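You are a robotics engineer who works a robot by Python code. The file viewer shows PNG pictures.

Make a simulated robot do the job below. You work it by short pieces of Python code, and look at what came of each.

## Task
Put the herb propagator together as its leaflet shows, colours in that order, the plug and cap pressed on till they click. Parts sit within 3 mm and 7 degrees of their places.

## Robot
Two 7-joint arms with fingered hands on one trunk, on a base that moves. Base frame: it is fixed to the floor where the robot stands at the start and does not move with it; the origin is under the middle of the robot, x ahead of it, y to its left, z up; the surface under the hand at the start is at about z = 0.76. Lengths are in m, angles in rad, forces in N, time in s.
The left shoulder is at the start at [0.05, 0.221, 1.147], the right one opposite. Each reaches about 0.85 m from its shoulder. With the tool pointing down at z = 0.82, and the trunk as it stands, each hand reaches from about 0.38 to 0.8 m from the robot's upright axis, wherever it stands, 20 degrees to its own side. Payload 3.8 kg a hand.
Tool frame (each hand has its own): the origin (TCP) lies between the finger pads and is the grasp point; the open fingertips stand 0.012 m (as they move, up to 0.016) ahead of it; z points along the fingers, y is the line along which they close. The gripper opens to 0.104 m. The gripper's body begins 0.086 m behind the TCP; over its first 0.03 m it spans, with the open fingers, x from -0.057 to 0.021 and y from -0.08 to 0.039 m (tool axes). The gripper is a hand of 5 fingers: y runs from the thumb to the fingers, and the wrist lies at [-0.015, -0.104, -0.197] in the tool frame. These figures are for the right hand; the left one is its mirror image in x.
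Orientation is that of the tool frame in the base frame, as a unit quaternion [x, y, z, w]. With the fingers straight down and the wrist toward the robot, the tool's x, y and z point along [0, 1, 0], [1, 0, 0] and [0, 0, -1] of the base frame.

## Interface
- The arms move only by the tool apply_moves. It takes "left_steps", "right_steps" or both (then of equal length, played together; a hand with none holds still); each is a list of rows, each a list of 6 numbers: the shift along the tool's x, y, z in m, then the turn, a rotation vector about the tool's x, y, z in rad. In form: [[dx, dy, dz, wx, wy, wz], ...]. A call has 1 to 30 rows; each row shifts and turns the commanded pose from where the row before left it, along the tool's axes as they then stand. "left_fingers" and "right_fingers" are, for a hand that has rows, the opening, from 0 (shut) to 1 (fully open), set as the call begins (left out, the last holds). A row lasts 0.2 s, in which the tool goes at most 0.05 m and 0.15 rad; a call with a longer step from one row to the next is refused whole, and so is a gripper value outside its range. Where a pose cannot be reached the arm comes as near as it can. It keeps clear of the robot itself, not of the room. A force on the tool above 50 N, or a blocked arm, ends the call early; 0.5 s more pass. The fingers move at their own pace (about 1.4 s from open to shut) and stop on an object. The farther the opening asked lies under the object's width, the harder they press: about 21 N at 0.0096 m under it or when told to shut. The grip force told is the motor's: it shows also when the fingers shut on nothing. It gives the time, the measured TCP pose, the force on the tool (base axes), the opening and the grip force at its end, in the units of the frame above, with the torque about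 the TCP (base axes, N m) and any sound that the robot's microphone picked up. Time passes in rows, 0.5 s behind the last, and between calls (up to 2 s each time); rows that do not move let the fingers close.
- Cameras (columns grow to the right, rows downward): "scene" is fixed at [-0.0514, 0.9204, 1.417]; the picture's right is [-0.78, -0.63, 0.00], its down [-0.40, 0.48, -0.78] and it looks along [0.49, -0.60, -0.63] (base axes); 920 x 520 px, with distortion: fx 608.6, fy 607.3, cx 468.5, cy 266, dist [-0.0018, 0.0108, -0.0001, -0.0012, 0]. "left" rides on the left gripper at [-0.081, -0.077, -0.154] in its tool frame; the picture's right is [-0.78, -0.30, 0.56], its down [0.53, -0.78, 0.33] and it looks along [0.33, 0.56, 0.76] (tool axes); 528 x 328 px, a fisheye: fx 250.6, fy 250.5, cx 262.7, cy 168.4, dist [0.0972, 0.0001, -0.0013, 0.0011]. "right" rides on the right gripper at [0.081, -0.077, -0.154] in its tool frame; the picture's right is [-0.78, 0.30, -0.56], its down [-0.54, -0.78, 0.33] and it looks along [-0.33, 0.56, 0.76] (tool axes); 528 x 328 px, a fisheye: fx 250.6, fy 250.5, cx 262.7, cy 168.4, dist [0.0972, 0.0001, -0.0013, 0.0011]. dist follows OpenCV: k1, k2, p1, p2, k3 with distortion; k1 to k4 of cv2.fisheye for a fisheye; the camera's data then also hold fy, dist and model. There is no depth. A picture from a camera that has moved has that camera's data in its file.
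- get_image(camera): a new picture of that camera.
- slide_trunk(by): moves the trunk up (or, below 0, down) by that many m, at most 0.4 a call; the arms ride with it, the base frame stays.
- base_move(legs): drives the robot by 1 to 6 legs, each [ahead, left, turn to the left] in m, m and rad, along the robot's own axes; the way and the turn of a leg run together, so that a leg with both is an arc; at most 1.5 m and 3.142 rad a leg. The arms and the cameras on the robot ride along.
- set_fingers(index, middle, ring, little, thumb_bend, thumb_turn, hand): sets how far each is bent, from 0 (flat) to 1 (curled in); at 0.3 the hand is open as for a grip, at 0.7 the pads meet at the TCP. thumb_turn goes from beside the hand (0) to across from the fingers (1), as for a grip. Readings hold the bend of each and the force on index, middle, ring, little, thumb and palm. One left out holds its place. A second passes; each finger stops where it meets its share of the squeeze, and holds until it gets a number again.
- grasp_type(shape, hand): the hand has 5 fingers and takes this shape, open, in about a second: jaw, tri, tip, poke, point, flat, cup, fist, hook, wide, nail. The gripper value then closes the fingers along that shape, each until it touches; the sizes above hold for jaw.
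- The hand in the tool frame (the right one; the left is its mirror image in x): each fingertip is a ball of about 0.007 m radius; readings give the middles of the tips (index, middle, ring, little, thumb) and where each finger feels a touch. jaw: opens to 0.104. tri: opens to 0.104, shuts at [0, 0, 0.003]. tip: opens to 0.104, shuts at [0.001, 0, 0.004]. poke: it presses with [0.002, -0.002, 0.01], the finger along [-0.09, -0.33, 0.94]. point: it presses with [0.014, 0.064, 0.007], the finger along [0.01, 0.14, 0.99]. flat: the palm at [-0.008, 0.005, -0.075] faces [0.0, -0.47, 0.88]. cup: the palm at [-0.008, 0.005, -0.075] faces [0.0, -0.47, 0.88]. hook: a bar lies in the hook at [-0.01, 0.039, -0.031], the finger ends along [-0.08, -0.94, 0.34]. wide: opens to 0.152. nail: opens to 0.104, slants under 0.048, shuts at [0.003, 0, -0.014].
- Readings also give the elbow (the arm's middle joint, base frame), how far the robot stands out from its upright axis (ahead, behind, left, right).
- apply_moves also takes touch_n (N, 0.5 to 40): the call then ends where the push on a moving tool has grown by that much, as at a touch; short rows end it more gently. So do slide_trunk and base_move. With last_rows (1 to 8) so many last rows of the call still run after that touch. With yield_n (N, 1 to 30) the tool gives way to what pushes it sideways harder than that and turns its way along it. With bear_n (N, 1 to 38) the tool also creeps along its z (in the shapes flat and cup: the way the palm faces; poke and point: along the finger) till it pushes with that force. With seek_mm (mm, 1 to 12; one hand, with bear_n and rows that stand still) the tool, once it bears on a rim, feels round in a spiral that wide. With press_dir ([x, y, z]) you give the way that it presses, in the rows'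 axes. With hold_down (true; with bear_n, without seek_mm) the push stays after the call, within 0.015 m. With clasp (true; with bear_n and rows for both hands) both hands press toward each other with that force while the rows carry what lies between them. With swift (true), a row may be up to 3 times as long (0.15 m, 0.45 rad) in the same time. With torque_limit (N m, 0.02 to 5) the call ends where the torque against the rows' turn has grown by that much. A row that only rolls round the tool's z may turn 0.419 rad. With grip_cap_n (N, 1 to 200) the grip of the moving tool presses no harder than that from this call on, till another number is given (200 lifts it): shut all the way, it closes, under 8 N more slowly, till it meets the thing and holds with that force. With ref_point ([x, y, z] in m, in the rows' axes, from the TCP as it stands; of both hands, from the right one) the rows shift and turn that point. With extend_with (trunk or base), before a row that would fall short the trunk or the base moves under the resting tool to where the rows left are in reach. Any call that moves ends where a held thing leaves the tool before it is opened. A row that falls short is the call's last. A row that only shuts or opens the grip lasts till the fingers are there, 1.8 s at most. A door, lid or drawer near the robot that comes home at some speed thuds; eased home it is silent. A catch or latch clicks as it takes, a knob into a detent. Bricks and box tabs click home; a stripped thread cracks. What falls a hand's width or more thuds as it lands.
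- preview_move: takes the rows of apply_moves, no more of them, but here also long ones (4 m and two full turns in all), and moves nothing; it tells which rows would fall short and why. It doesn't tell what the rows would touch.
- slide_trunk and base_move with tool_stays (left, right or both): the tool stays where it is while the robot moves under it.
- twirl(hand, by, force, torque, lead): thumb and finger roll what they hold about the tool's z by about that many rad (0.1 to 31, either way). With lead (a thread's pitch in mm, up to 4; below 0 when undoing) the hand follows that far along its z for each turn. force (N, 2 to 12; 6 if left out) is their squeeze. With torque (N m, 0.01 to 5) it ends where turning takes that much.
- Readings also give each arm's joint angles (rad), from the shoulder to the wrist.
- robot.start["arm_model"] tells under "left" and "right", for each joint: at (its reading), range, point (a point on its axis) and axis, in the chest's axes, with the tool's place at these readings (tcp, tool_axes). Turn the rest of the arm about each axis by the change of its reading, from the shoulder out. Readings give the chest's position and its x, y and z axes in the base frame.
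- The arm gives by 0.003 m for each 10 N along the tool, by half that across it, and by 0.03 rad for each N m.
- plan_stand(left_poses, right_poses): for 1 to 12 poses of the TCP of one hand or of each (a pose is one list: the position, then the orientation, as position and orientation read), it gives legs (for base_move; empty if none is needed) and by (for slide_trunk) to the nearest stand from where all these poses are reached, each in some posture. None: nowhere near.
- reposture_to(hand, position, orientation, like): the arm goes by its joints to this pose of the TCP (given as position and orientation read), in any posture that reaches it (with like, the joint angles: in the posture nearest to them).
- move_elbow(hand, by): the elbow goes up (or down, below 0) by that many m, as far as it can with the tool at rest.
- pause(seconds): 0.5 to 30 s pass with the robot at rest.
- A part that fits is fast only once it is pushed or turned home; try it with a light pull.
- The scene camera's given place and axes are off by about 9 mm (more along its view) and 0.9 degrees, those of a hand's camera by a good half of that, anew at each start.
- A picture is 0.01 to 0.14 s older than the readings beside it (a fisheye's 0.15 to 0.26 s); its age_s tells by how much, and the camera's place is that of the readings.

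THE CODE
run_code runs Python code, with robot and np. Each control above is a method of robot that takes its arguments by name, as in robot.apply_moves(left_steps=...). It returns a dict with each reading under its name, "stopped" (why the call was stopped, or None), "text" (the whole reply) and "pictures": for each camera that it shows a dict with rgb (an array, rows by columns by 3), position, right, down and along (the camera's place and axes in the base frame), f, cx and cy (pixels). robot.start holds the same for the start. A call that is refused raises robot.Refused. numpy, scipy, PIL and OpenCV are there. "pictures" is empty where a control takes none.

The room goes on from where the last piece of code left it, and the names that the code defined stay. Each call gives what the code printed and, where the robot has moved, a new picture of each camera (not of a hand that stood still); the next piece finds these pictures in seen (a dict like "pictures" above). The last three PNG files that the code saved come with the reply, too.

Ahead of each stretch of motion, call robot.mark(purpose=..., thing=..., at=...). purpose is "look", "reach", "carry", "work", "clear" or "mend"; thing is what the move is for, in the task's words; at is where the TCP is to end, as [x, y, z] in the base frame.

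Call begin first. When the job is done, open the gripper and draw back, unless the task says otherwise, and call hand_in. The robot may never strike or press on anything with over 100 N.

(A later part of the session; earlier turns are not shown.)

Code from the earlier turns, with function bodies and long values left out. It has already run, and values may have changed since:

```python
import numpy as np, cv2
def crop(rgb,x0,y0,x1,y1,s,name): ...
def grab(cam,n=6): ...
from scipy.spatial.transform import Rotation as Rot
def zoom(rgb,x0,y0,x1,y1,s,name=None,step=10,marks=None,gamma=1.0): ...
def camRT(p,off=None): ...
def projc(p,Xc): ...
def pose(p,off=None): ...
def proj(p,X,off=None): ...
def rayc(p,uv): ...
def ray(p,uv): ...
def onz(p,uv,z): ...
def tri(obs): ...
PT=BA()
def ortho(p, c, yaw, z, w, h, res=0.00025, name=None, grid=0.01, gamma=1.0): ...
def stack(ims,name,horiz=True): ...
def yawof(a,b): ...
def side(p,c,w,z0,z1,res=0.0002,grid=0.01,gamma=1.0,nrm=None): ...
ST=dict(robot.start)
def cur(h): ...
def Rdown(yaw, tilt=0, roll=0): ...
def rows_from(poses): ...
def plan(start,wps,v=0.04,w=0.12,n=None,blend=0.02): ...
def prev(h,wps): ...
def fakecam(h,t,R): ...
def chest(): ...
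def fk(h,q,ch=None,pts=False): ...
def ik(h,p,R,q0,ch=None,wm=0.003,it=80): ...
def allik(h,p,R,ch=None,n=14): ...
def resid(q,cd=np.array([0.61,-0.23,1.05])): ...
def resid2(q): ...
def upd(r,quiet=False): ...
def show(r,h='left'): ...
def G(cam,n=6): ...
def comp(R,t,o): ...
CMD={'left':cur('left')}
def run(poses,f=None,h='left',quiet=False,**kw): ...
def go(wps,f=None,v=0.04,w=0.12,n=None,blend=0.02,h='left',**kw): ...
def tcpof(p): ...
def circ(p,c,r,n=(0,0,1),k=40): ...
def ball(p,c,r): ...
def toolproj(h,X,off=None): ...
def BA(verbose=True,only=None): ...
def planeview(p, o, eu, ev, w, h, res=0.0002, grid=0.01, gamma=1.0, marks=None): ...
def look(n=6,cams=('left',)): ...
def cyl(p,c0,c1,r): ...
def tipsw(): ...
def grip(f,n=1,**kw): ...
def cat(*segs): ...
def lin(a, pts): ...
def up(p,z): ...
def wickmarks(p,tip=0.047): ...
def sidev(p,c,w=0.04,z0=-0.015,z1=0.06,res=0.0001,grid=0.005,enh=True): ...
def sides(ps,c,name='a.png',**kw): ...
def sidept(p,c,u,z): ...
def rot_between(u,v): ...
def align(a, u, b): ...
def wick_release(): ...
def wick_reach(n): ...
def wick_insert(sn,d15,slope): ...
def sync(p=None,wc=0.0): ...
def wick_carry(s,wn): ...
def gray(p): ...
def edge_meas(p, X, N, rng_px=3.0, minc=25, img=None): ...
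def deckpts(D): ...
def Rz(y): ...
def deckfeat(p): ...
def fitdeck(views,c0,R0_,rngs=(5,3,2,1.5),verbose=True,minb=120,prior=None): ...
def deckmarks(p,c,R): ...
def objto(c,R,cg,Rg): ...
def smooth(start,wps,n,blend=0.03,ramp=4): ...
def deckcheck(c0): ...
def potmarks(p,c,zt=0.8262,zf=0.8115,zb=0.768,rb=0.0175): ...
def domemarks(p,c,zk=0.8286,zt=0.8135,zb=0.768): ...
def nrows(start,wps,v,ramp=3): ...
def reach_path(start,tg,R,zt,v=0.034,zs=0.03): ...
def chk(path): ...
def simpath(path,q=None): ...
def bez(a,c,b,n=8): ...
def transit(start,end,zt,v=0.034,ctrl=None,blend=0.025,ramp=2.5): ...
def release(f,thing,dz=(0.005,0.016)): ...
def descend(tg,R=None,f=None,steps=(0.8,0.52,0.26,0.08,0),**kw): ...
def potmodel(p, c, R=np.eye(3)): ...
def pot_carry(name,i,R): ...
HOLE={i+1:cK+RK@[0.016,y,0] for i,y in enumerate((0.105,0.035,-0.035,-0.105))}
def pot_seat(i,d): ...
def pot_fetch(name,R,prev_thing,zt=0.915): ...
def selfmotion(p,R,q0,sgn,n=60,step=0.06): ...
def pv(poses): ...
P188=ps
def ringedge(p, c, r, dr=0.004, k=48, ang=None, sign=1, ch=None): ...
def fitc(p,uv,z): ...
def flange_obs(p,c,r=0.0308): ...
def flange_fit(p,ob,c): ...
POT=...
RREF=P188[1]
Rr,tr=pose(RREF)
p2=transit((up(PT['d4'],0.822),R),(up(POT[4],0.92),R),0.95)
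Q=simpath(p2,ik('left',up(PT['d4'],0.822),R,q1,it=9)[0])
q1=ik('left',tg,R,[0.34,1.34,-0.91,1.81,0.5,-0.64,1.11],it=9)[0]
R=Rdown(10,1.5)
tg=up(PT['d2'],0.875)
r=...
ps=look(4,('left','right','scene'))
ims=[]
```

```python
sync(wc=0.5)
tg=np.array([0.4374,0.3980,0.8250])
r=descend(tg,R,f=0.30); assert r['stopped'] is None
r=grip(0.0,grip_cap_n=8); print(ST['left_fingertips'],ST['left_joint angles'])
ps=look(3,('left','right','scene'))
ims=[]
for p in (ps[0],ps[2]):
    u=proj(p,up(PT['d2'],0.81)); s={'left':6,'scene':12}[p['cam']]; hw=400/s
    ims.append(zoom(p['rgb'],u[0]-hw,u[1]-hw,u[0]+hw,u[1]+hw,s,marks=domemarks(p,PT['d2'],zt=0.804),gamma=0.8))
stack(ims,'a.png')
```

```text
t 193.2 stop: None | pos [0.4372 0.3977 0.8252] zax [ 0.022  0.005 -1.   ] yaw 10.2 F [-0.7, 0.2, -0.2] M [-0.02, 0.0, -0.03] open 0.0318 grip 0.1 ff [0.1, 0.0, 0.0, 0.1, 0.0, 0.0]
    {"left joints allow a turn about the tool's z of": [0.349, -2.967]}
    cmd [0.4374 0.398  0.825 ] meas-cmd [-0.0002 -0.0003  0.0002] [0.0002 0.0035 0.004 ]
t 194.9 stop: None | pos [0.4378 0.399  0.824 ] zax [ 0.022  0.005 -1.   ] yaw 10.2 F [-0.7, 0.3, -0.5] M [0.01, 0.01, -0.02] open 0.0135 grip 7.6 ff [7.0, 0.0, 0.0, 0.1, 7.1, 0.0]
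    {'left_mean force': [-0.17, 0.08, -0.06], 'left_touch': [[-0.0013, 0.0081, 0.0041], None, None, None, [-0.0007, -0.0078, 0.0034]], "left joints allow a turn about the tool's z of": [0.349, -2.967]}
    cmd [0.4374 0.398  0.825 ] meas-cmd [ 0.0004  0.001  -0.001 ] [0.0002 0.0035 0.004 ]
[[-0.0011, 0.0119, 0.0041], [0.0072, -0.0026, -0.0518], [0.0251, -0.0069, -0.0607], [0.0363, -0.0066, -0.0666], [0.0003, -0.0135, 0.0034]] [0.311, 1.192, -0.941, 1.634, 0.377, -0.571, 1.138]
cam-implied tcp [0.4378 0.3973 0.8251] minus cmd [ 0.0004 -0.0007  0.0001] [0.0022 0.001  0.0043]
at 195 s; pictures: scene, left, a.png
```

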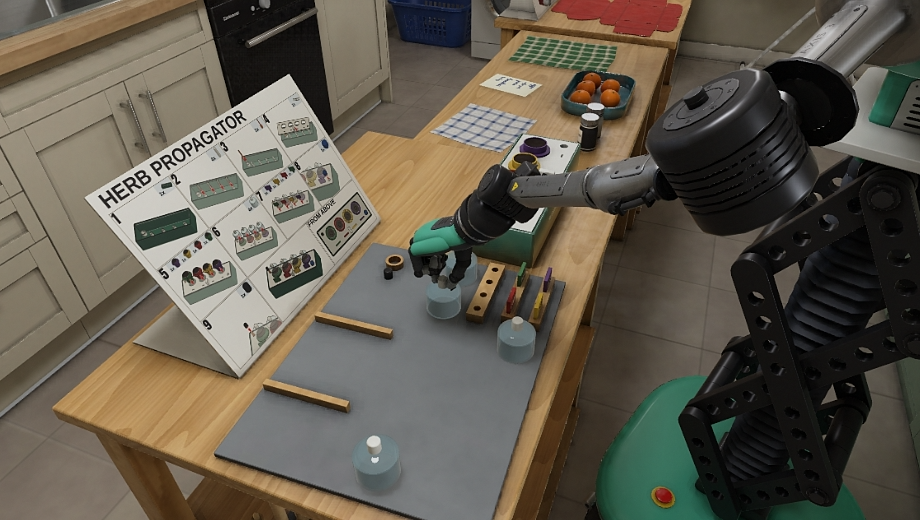

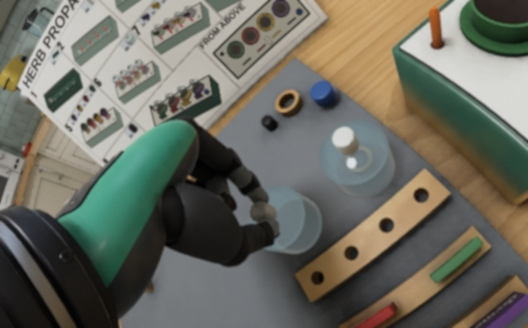

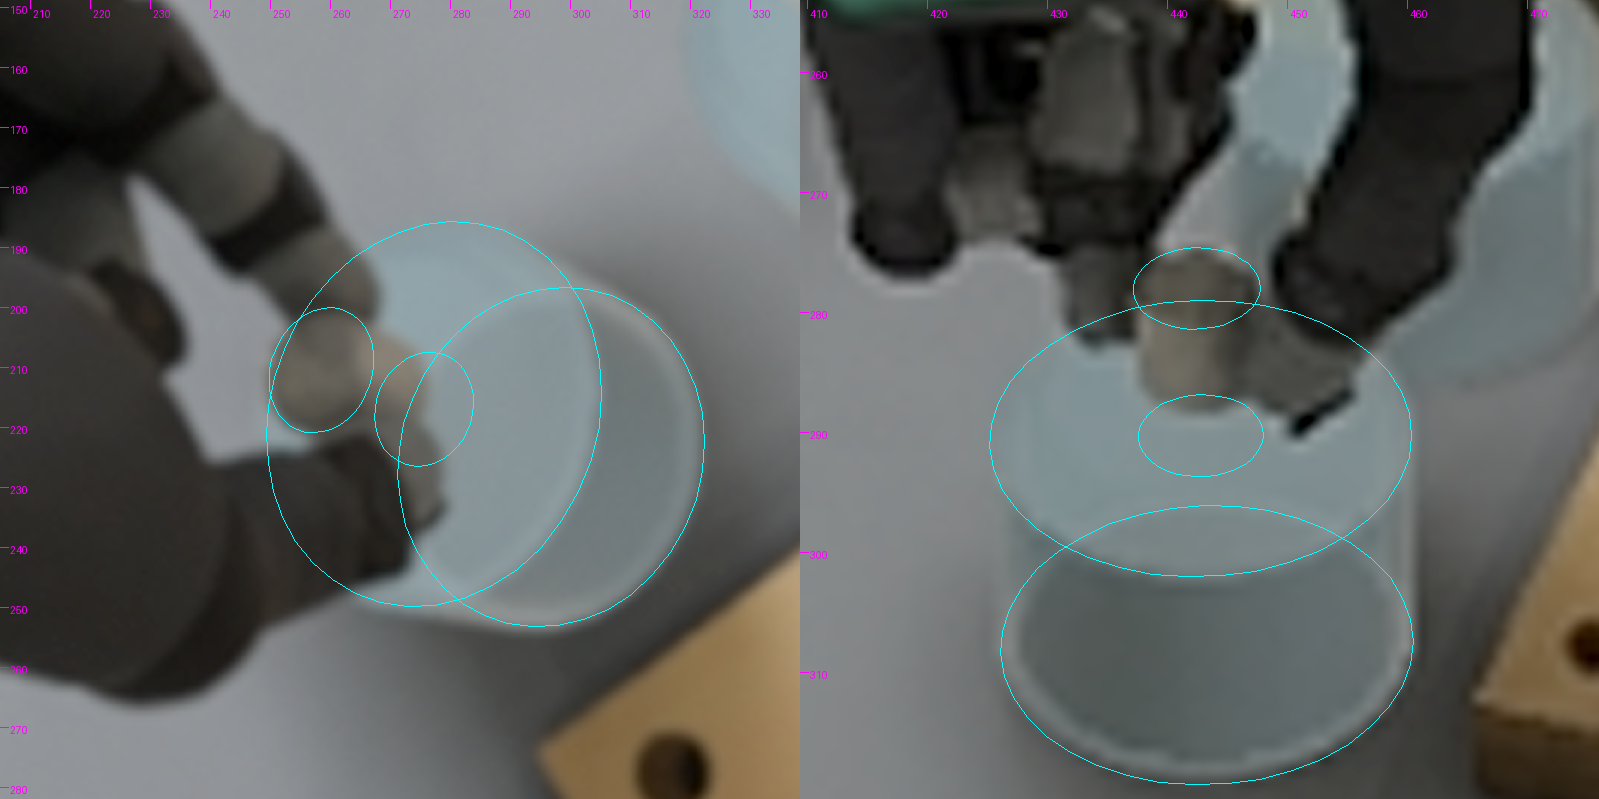

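```python
def dome_model(p,c,R=np.eye(3)):
    n=R[:,2]; return [circ(p,c,0.027,n),circ(p,c+n*0.036,0.027,n),circ(p,c+n*0.0606,0.008,n)]
def dome_carry(i,R,zt=0.947,hov=0.021,v=0.034):
    sync(wc=0.4); p0,R0_=CMD['left']; zp=p0[2]
    tc=np.array([x for x in ST['left_touch'] if x is not None]).mean(0); off=(R@tc)*[1,1,0]
    h=up(POT[i],0.8393+(zp-0.768)+hov)-off
    path=transit(CMD['left'],(h,R),zt,v=v,ramp=3); assert chk(path)
    robot.mark(purpose='carry',thing='dome',at=(h-[0,0,hov]).tolist())
    run(path); print(ST['left_fingertips'],ST['left_joint angles'])
    return dome_view(i,hov)
def dome_view(i,hov,n=4):
    ps=look(n,('left','right','scene')); c=up(POT[i],0.8393+hov)
    ims=[]
    for p in ps:
        u=proj(p,c+[0,0,0.012]); s={'left':5.5,'right':7,'scene':10}[p['cam']]; hw=280/s
        ims.append(zoom(p['rgb'],u[0]-hw,u[1]-hw*1.2,u[0]+hw,u[1]+hw*1.2,s,marks=dome_model(p,c),gamma=0.7))
    stack(ims,'b.png'); sides(ps,up(POT[i],0.8393),'a.png',w=0.08,z0=-0.035,z1=0.085,res=0.00015)
    return ps
ps=dome_carry(4,R)
```

```text
20 rows, max 0.033 every row is in reach
t 199.4 stop: None | pos [ 0.5525 -0.0145  0.9189] zax [ 0.032  0.007 -0.999] yaw 9.7 F [-0.2, 0.7, -0.1] M [0.0, 0.02, 0.03] open 0.0126 grip 8.4 ff [6.6, 0.0, 0.0, 0.0, 6.6, 0.0]
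    {'left_touch': [[-0.0002, 0.0085, 0.0044], None, None, None, [-0.0006, -0.0067, 0.0031]], "left joints allow a turn about the tool's z of": [1.92, -0.873]}
    cmd [ 0.5536 -0.0128  0.917 ] meas-cmd [-0.0011 -0.0017  0.0019] [ 0.0026 -0.0063 -0.0045]
[[-0.0012, 0.0128, 0.0038], [0.0081, -0.0019, -0.0581], [0.0261, -0.0051, -0.0655], [0.0368, -0.0061, -0.0699], [-0.0009, -0.0134, 0.0034]] [0.826, 0.155, -1.141, 1.288, 0.155, -1.307, 1.213]
cam-implied tcp [ 0.5523 -0.013   0.9187] minus cmd [-0.0013 -0.0002  0.0017] [ 0.0007 -0.0059 -0.0035]
at 199 s; pictures: scene, left, b.png, a.png
```

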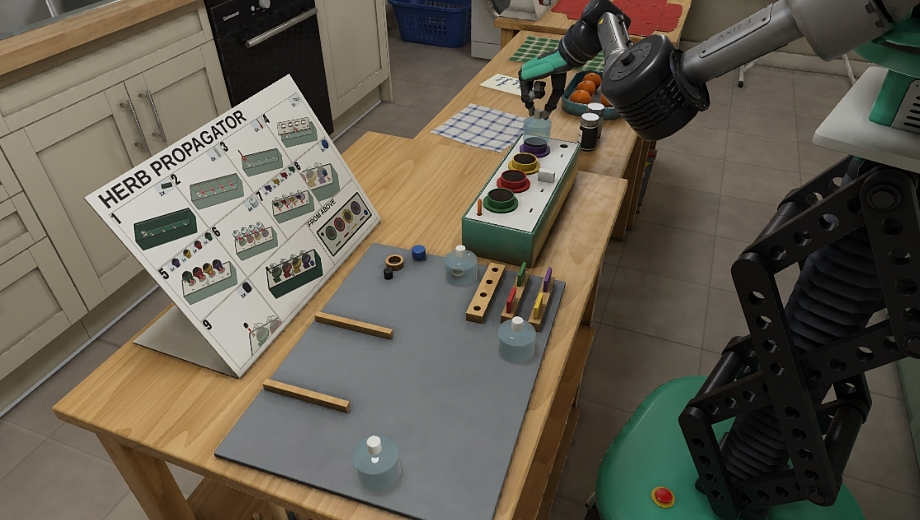

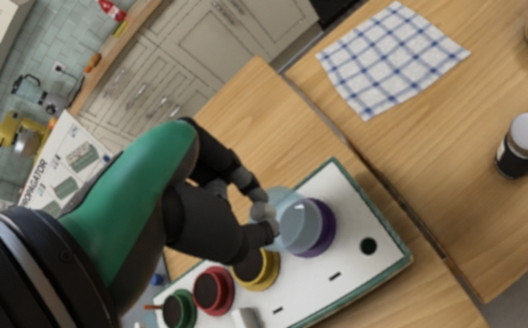

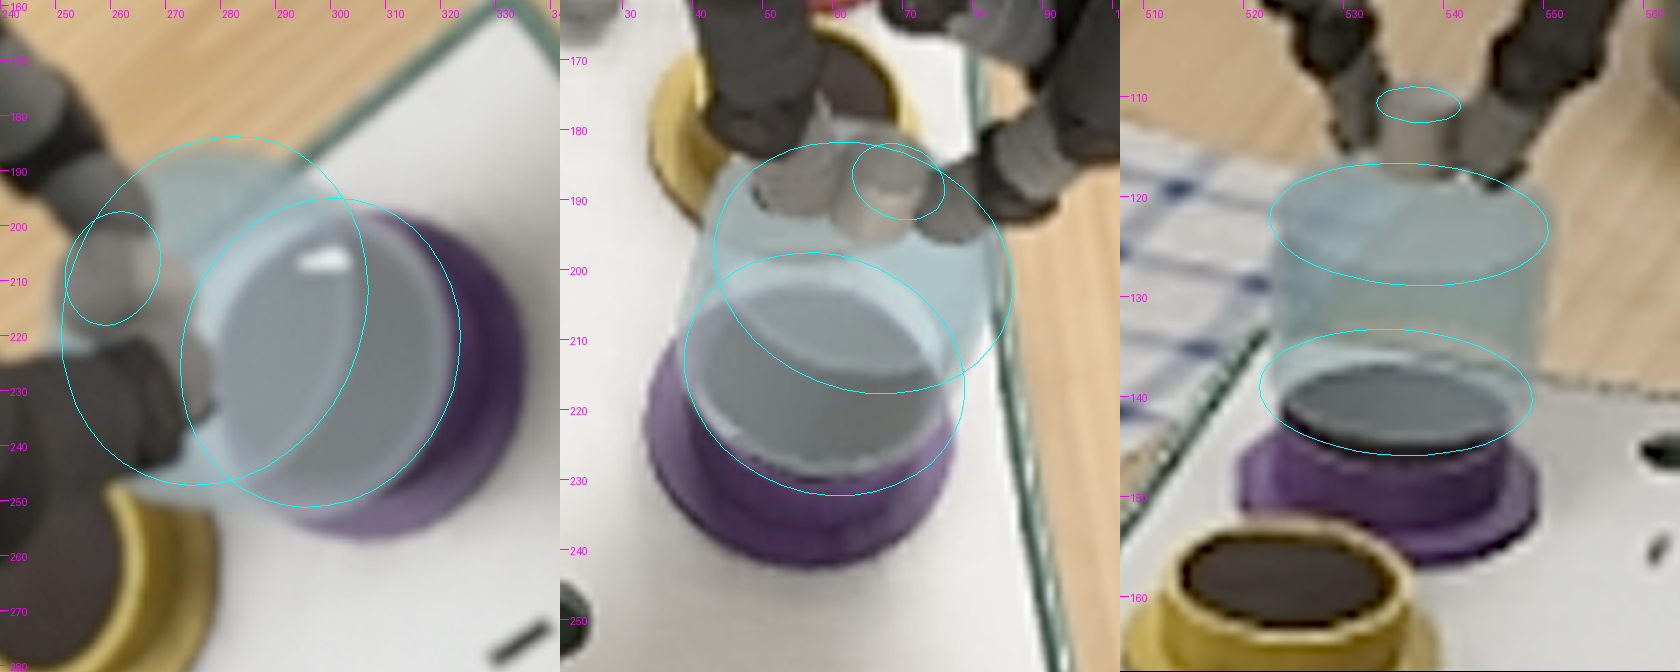

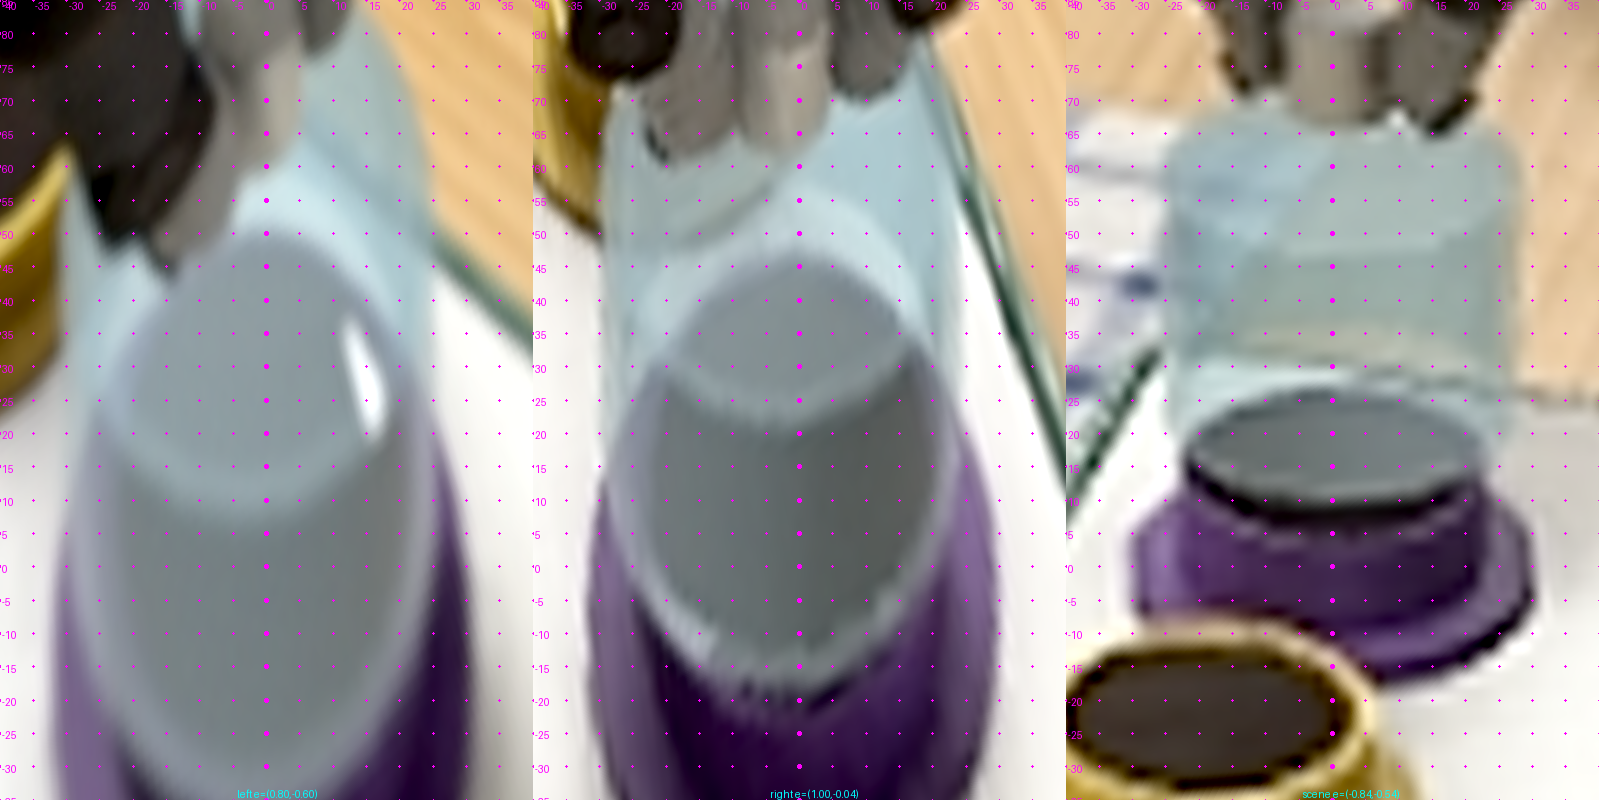

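```python
def dome_seat(i,d,dz=0.0245):
    t1=CMD['left'][0]+[d[0]*1e-3,d[1]*1e-3,-0.001]
    r=run(lin(CMD['left'],[t1]+[t1-[0,0,x] for x in (0.004,0.008,0.012,0.016,dz-0.005,dz-0.003,dz-0.001)]),touch_n=3)
    return dome_view(i,0.0,3)
ps=dome_seat(4,(1.5,-0.9))
```

```text
t 202.0 stop: stopped in row 8 (left hand): the force on the tool changed by as much as was asked; the commanded pose now lies on the row's line, as far along as the tool got | pos [ 0.5535 -0.0144  0.8941] zax [ 0.032  0.004 -0.999] yaw 9.7 F [-0.4, -0.4, 1.2] M [0.0, 0.03, -0.01] open 0.0125 grip 8.0 ff [7.0, 0.0, 0.0, 0.0, 7.4, 0.0]
    {'left_touch': [[0.0004, 0.0082, 0.0046], None, None, None, [-0.0015, -0.0078, 0.0037]], "left joints allow a turn about the tool's z of": [1.745, -0.873], 'stopped in row 8 (left hand)': "the force on the tool changed by as much as was asked; the commanded pose now lies on the row's line, as far along as the tool got"}
    cmd [ 0.5535 -0.0144  0.8941] meas-cmd [0. 0. 0.] [0. 0. 0.]
cam-implied tcp [ 0.5537 -0.0149  0.8945] minus cmd [ 0.0002 -0.0005  0.0004] [-0.0006  0.0018  0.0002]
at 202 s; pictures: scene, left, b.png, a.png
```

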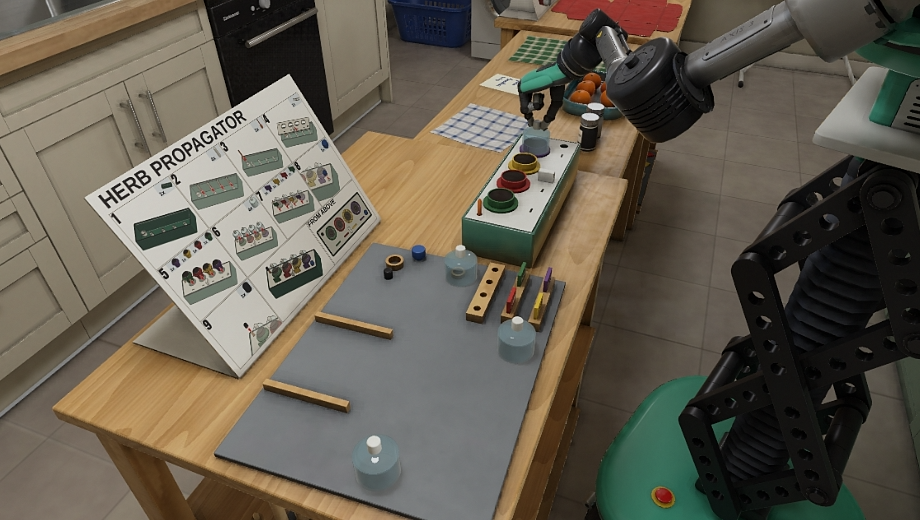

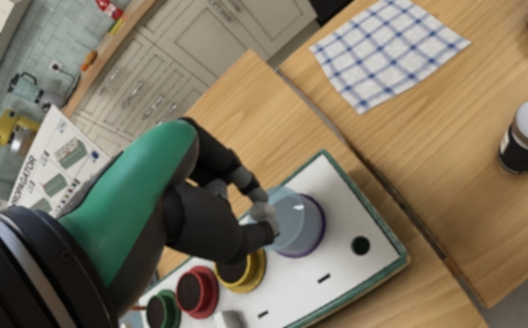

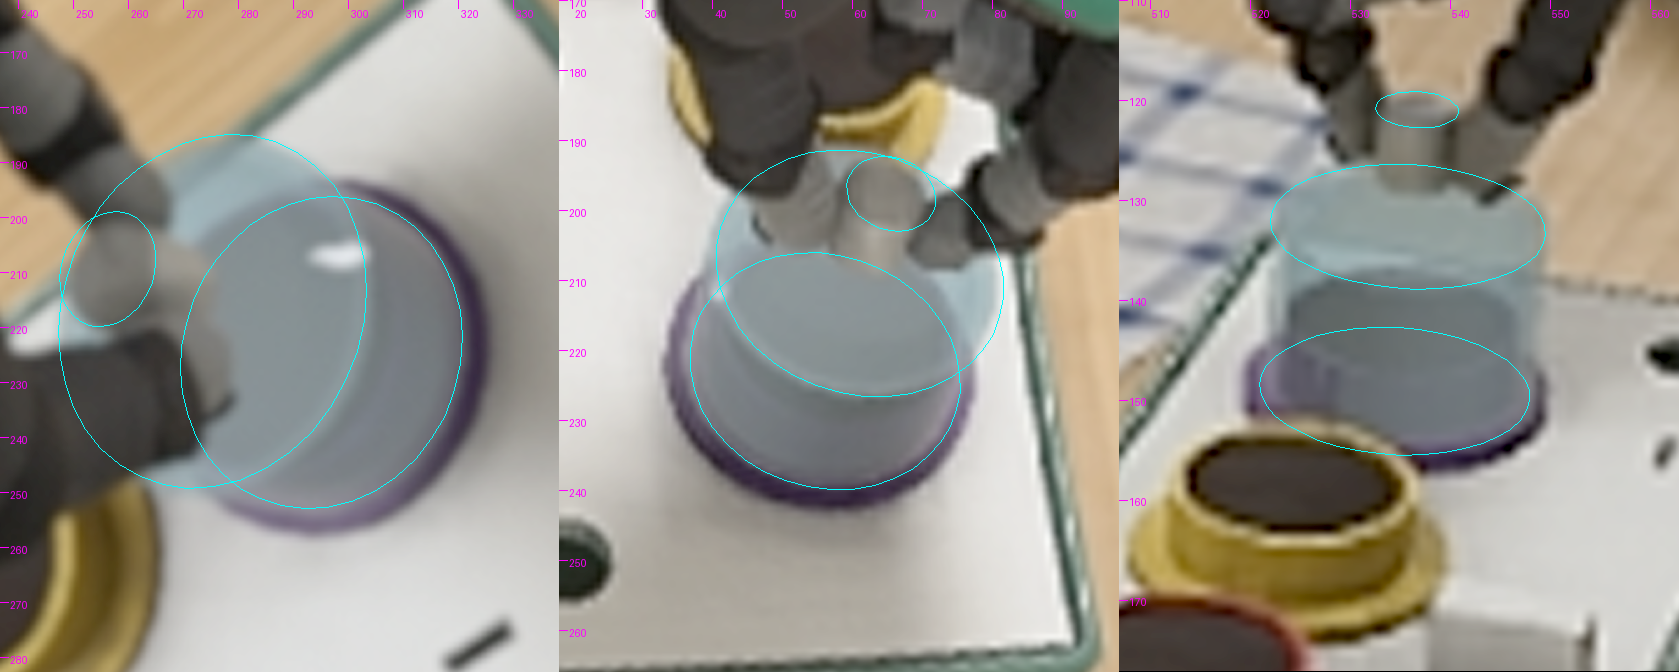

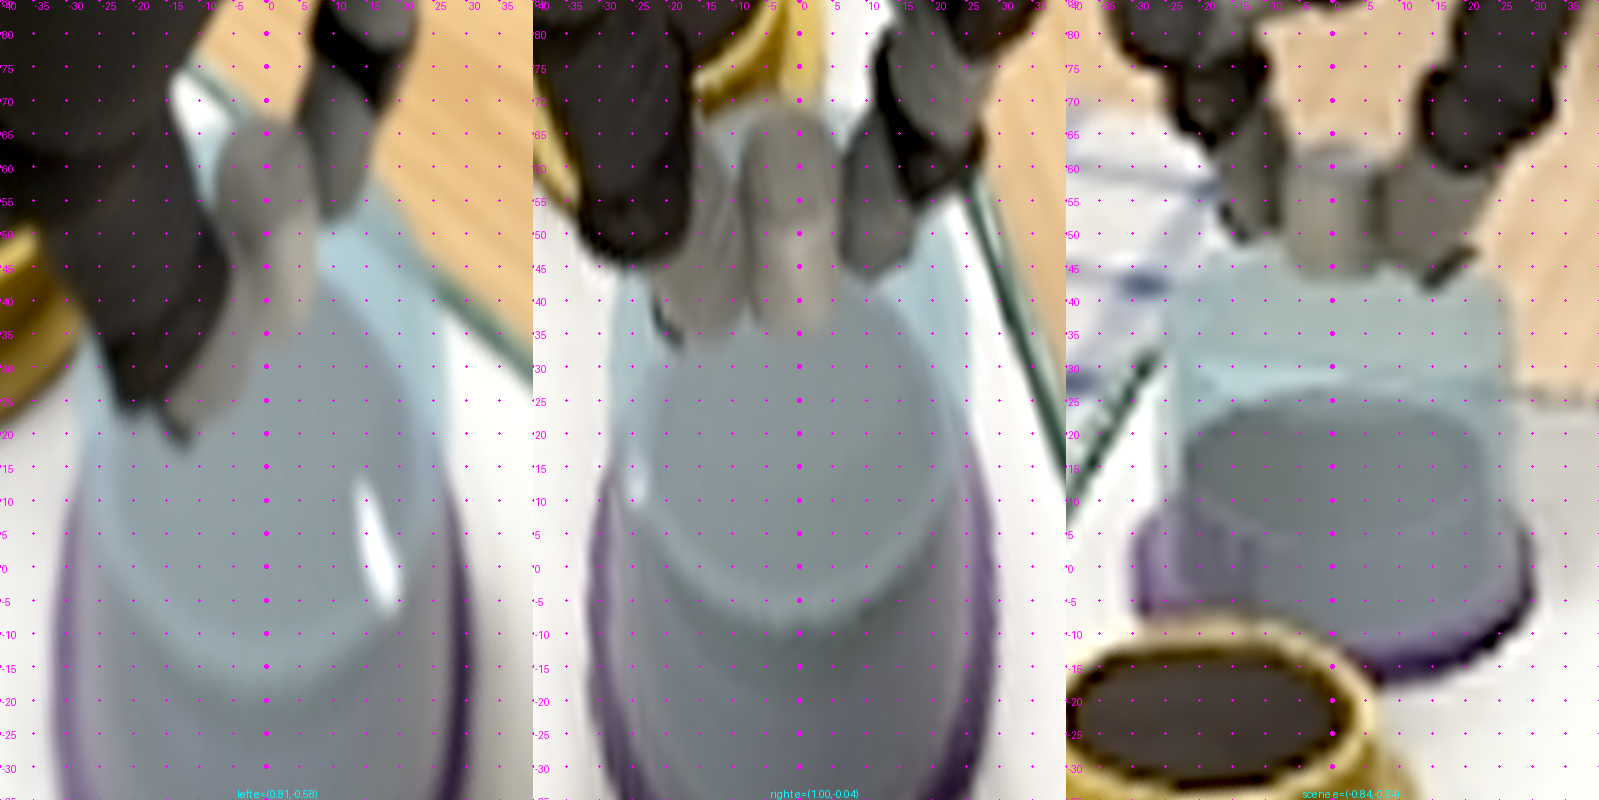

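```python
def dome_fetch(d,R,zt=0.925,corr=(0,0),v=0.034,ctrl=None):
    release(0.32,'dome',(0.006,0.02)); sync(wc=0.2)
    tg=up(PT[d]+[corr[0],corr[1],0],0.825)
    path=transit(CMD['left'],(up(tg,0.862),R),zt,v=v,ctrl=ctrl); assert chk(path)
    robot.mark(purpose='reach',thing='dome',at=tg.tolist())
    r=run(path); assert r['stopped'] is None
    assert np.linalg.norm(cur('left')[0]-CMD['left'][0])<0.004
    sync(wc=0.3); print(ST['left_joint angles'])
    return tg
def dome_pick(tg,R):
    r=descend(tg,R); assert r['stopped'] is None
    r=grip(0.0,grip_cap_n=8); print(ST['left_fingertips'],ST['left_joint angles'])
    assert 0.011<ST['left_opening']<0.017
def dome_look(d):
    ps=look(3,('left','right','scene')); ims=[]
    for p in (ps[0],ps[2]):
        u=proj(p,up(PT[d],0.81)); s={'left':6,'scene':12}[p['cam']]; hw=350/s
        ims.append(zoom(p['rgb'],u[0]-hw,u[1]-hw,u[0]+hw,u[1]+hw,s,marks=domemarks(p,PT[d],zt=0.804),gamma=0.8))
    stack(ims,'a.png'); return ps
R=Rdown(10,1.5)
tg=dome_fetch('d1',R)
dome_pick(tg,R)
ps=dome_look('d1')
```

```text
t 204.2 stop: None | pos [ 0.5524 -0.0156  0.9143] zax [ 0.032  0.004 -0.999] yaw 9.7 F [0.0, -0.1, -0.2] M [0.03, 0.0, 0.02] open 0.0322 grip 0.1 ff [0.0, 0.0, 0.0, 0.0, 0.1, 0.0]
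    {"left joints allow a turn about the tool's z of": [1.92, -0.873]}
    cmd [ 0.5535 -0.0144  0.9141] meas-cmd [-0.0011 -0.0012  0.0002] [0. 0. 0.]
15 rows, max 0.034 every row is in reach
t 207.7 stop: None | pos [0.4668 0.3214 0.8624] zax [ 0.024  0.003 -1.   ] yaw 10.0 F [0.5, 0.0, -0.7] M [-0.03, 0.03, 0.03] open 0.0322 grip 0.1 ff [0.0, 0.0, 0.0, 0.1, 0.1, 0.1]
    {"left joints allow a turn about the tool's z of": [0.524, -2.793]}
    cmd [0.4661 0.3225 0.862 ] meas-cmd [ 0.0007 -0.0011  0.0004] [-0.001   0.002  -0.0004]
[0.405, 1.082, -0.927, 1.752, 0.375, -0.817, 1.115]
t 209.0 stop: None | pos [0.4659 0.3236 0.8246] zax [ 0.024  0.003 -1.   ] yaw 10.0 F [-0.9, -1.0, 0.1] M [0.01, 0.01, -0.02] open 0.0322 grip 0.1 ff [0.0, 0.0, 0.0, 0.0, 0.0, 0.0]
    {"left joints allow a turn about the tool's z of": [0.524, -2.618]}
    cmd [0.4661 0.3225 0.825 ] meas-cmd [-0.0002  0.0011 -0.0004] [-0.001   0.002  -0.0004]
t 210.7 stop: None | pos [0.466  0.3236 0.8251] zax [ 0.027  0.004 -1.   ] yaw 10.0 F [0.5, 0.7, 0.6] M [-0.02, -0.01, 0.01] open 0.0085 grip 8.4 ff [9.2, 0.0, 0.0, 0.0, 8.1, 0.0]
    {'left_mean force': [-0.02, 0.13, 0.24], 'left_touch': [[-0.0009, 0.0059, 0.0048], None, None, None, [-0.0003, -0.0105, 0.003]], "left joints allow a turn about the tool's z of": [0.524, -2.618]}
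    cmd [0.4661 0.3225 0.825 ] meas-cmd [-0.0001  0.0011  0.0001] [-0.0008 -0.0009 -0.0004]
[[-0.0009, 0.0097, 0.0056], [0.0092, -0.0033, -0.0528], [0.0251, -0.0079, -0.0614], [0.035, -0.0075, -0.0672], [0.0, -0.0162, 0.0028]] [0.405, 1.018, -0.977, 1.641, 0.305, -0.745, 1.15]
Traceback (most recent call last):
  File "code91", line 22, in <module>
    dome_pick(tg,R)
    ~~~~~~~~~^^^^^^
  File "code91", line 13, in dome_pick
    assert 0.011<ST['left_opening']<0.017
           ^^^^^^^^^^^^^^^^^^^^^^^^^^^^^^
AssertionError
at 211 s; pictures: scene, left
```

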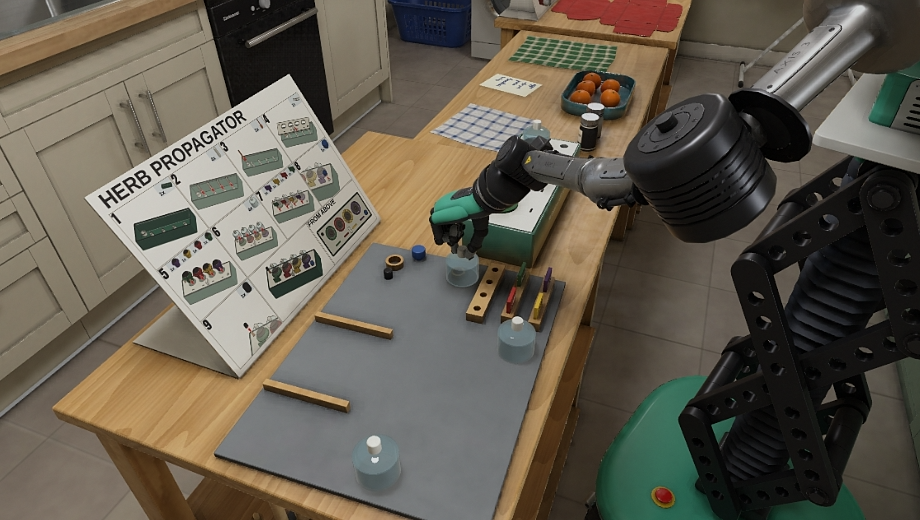

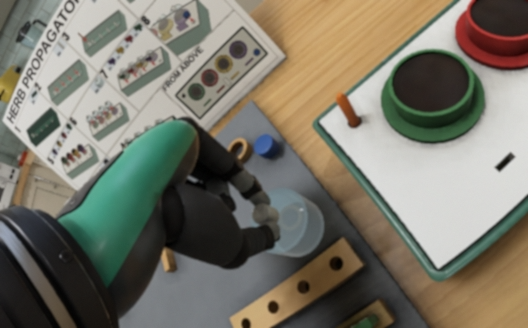

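```python
ps=dome_look('d1')
```

```text
cam-implied tcp [0.4665 0.323  0.8247] minus cmd [ 0.0004  0.0006 -0.0003] [-0.001   0.0007  0.0005]
at 211 s; pictures: a.png
```

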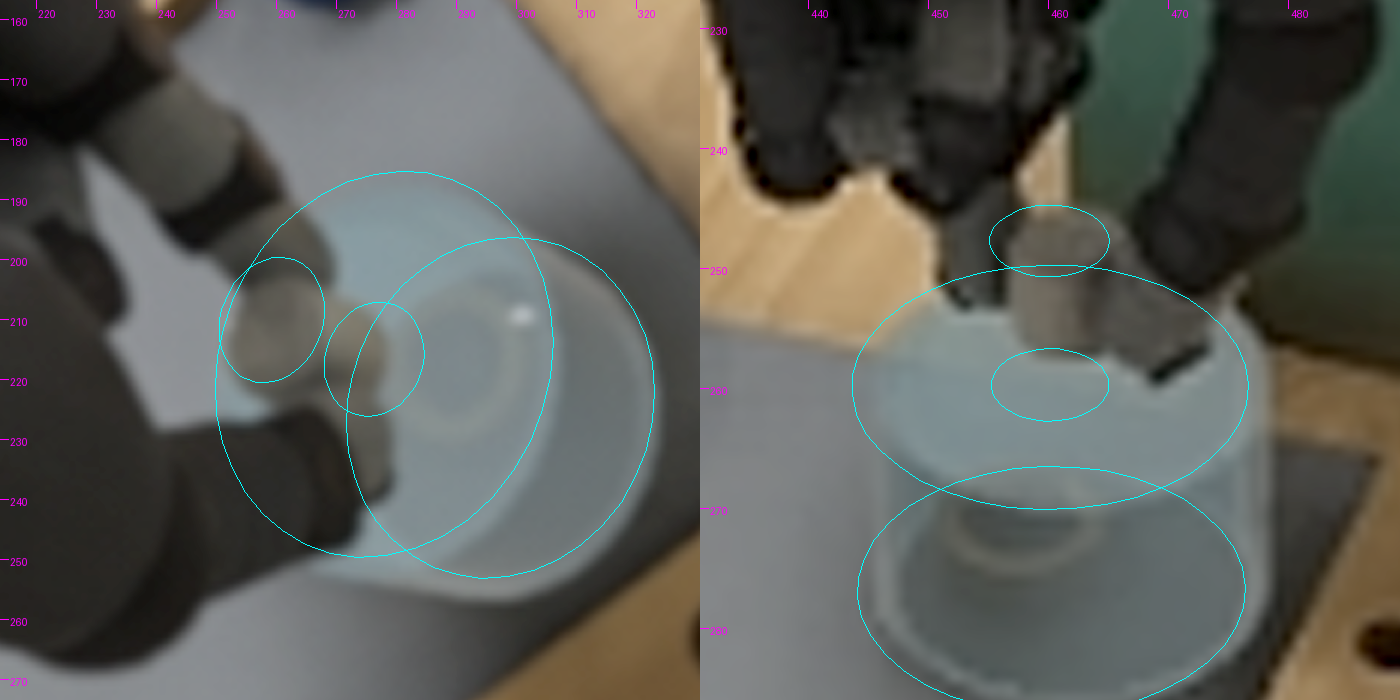

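```python
ps=dome_carry(3,R)
```

```text
16 rows, max 0.032 every row is in reach
t 214.4 stop: None | pos [0.5336 0.0554 0.9164] zax [ 0.022  0.005 -1.   ] yaw 10.1 F [0.2, 0.2, -0.5] M [0.0, 0.03, 0.01] open 0.0074 grip 7.7 ff [7.7, 0.1, 0.0, 0.0, 7.7, 0.0]
    {'left_touch': [[-0.0014, 0.0047, 0.0051], None, None, None, [-0.0012, -0.0114, 0.003]], "left joints allow a turn about the tool's z of": [2.269, -1.571]}
    cmd [0.5339 0.0551 0.9172] meas-cmd [-0.0003  0.0003 -0.0008] [0.0002 0.0035 0.0012]
[[-0.0009, 0.0097, 0.0056], [0.01, -0.0015, -0.0586], [0.0246, -0.0051, -0.0654], [0.0368, -0.0054, -0.0708], [0.0, -0.0162, 0.0028]] [0.744, 0.374, -1.091, 1.515, 0.188, -1.314, 1.182]
cam-implied tcp [0.5342 0.0546 0.9157] minus cmd [ 0.0003 -0.0005 -0.0015] [-0.      0.0018  0.0006]
at 214 s; pictures: scene, left, b.png, a.png
```

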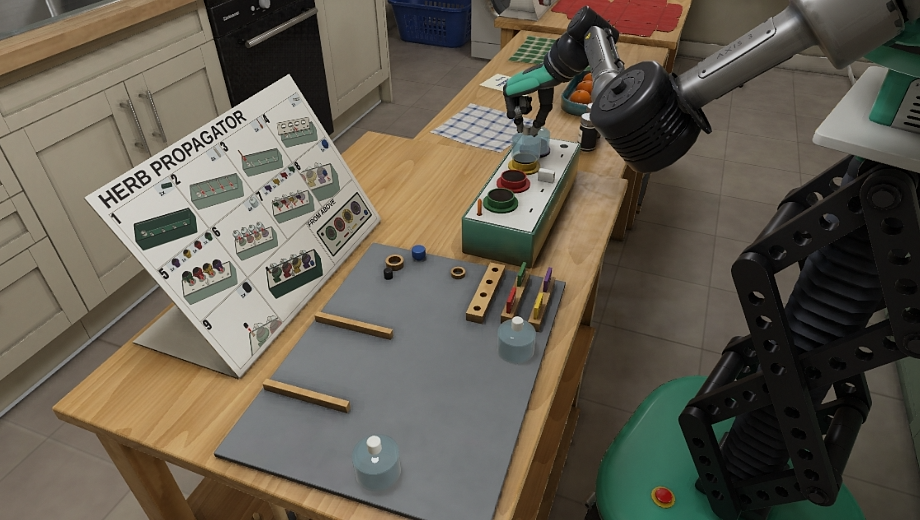

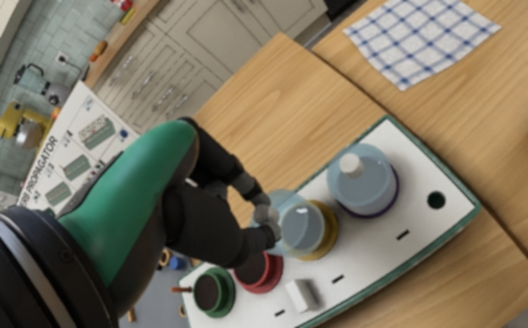

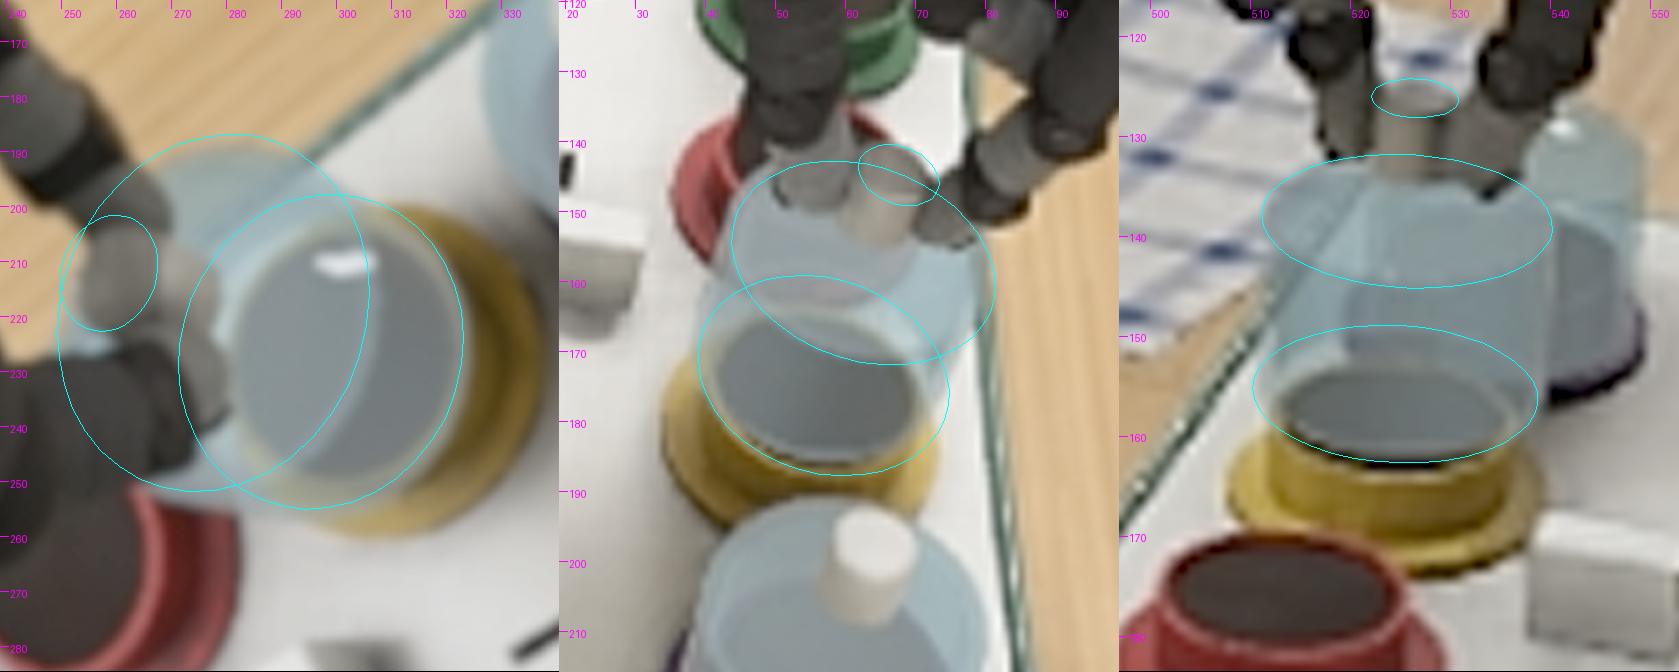

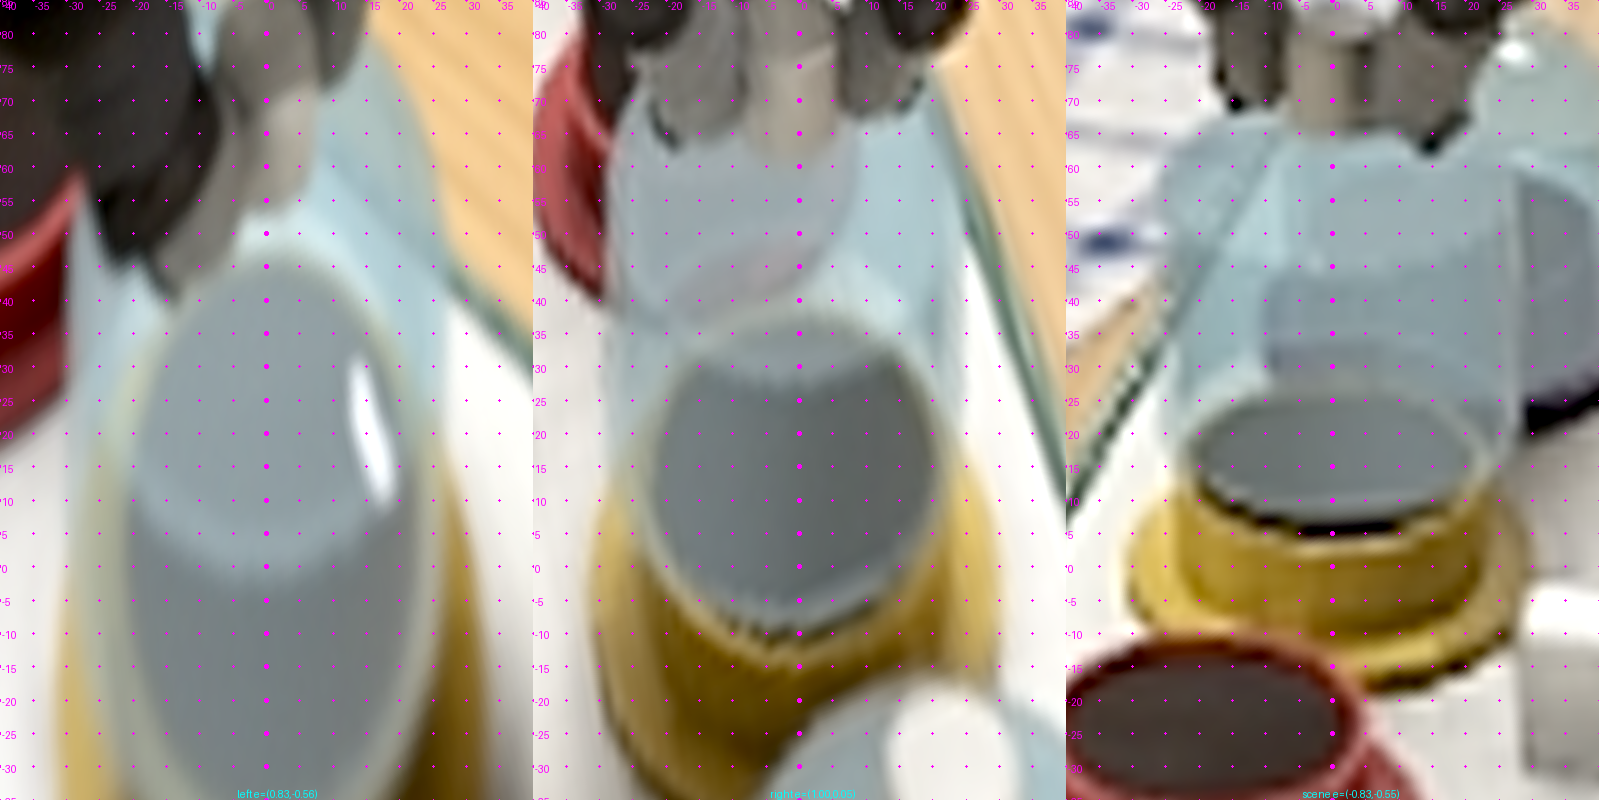

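```python
ps=dome_seat(3,(1.6,-0.8),dz=0.023)
```

```text
t 216.2 stop: None | pos [0.5376 0.055  0.8952] zax [ 0.022  0.005 -1.   ] yaw 10.1 F [-0.7, 0.3, 1.4] M [0.01, 0.0, -0.05] open 0.009 grip 8.6 ff [8.7, 0.0, 0.1, 0.1, 9.8, 0.0]
    {'left_touch': [[-0.0011, 0.0057, 0.0052], None, None, None, [-0.0009, -0.0125, 0.0045]], "left joints allow a turn about the tool's z of": [2.094, -1.396]}
    cmd [0.5355 0.0543 0.8942] meas-cmd [0.0021 0.0007 0.001 ] [0.0002 0.0035 0.0012]
cam-implied tcp [0.5374 0.0547 0.8946] minus cmd [0.0019 0.0004 0.0003] [-0.0002  0.0012  0.0012]
at 216 s; pictures: scene, left, b.png, a.png
```

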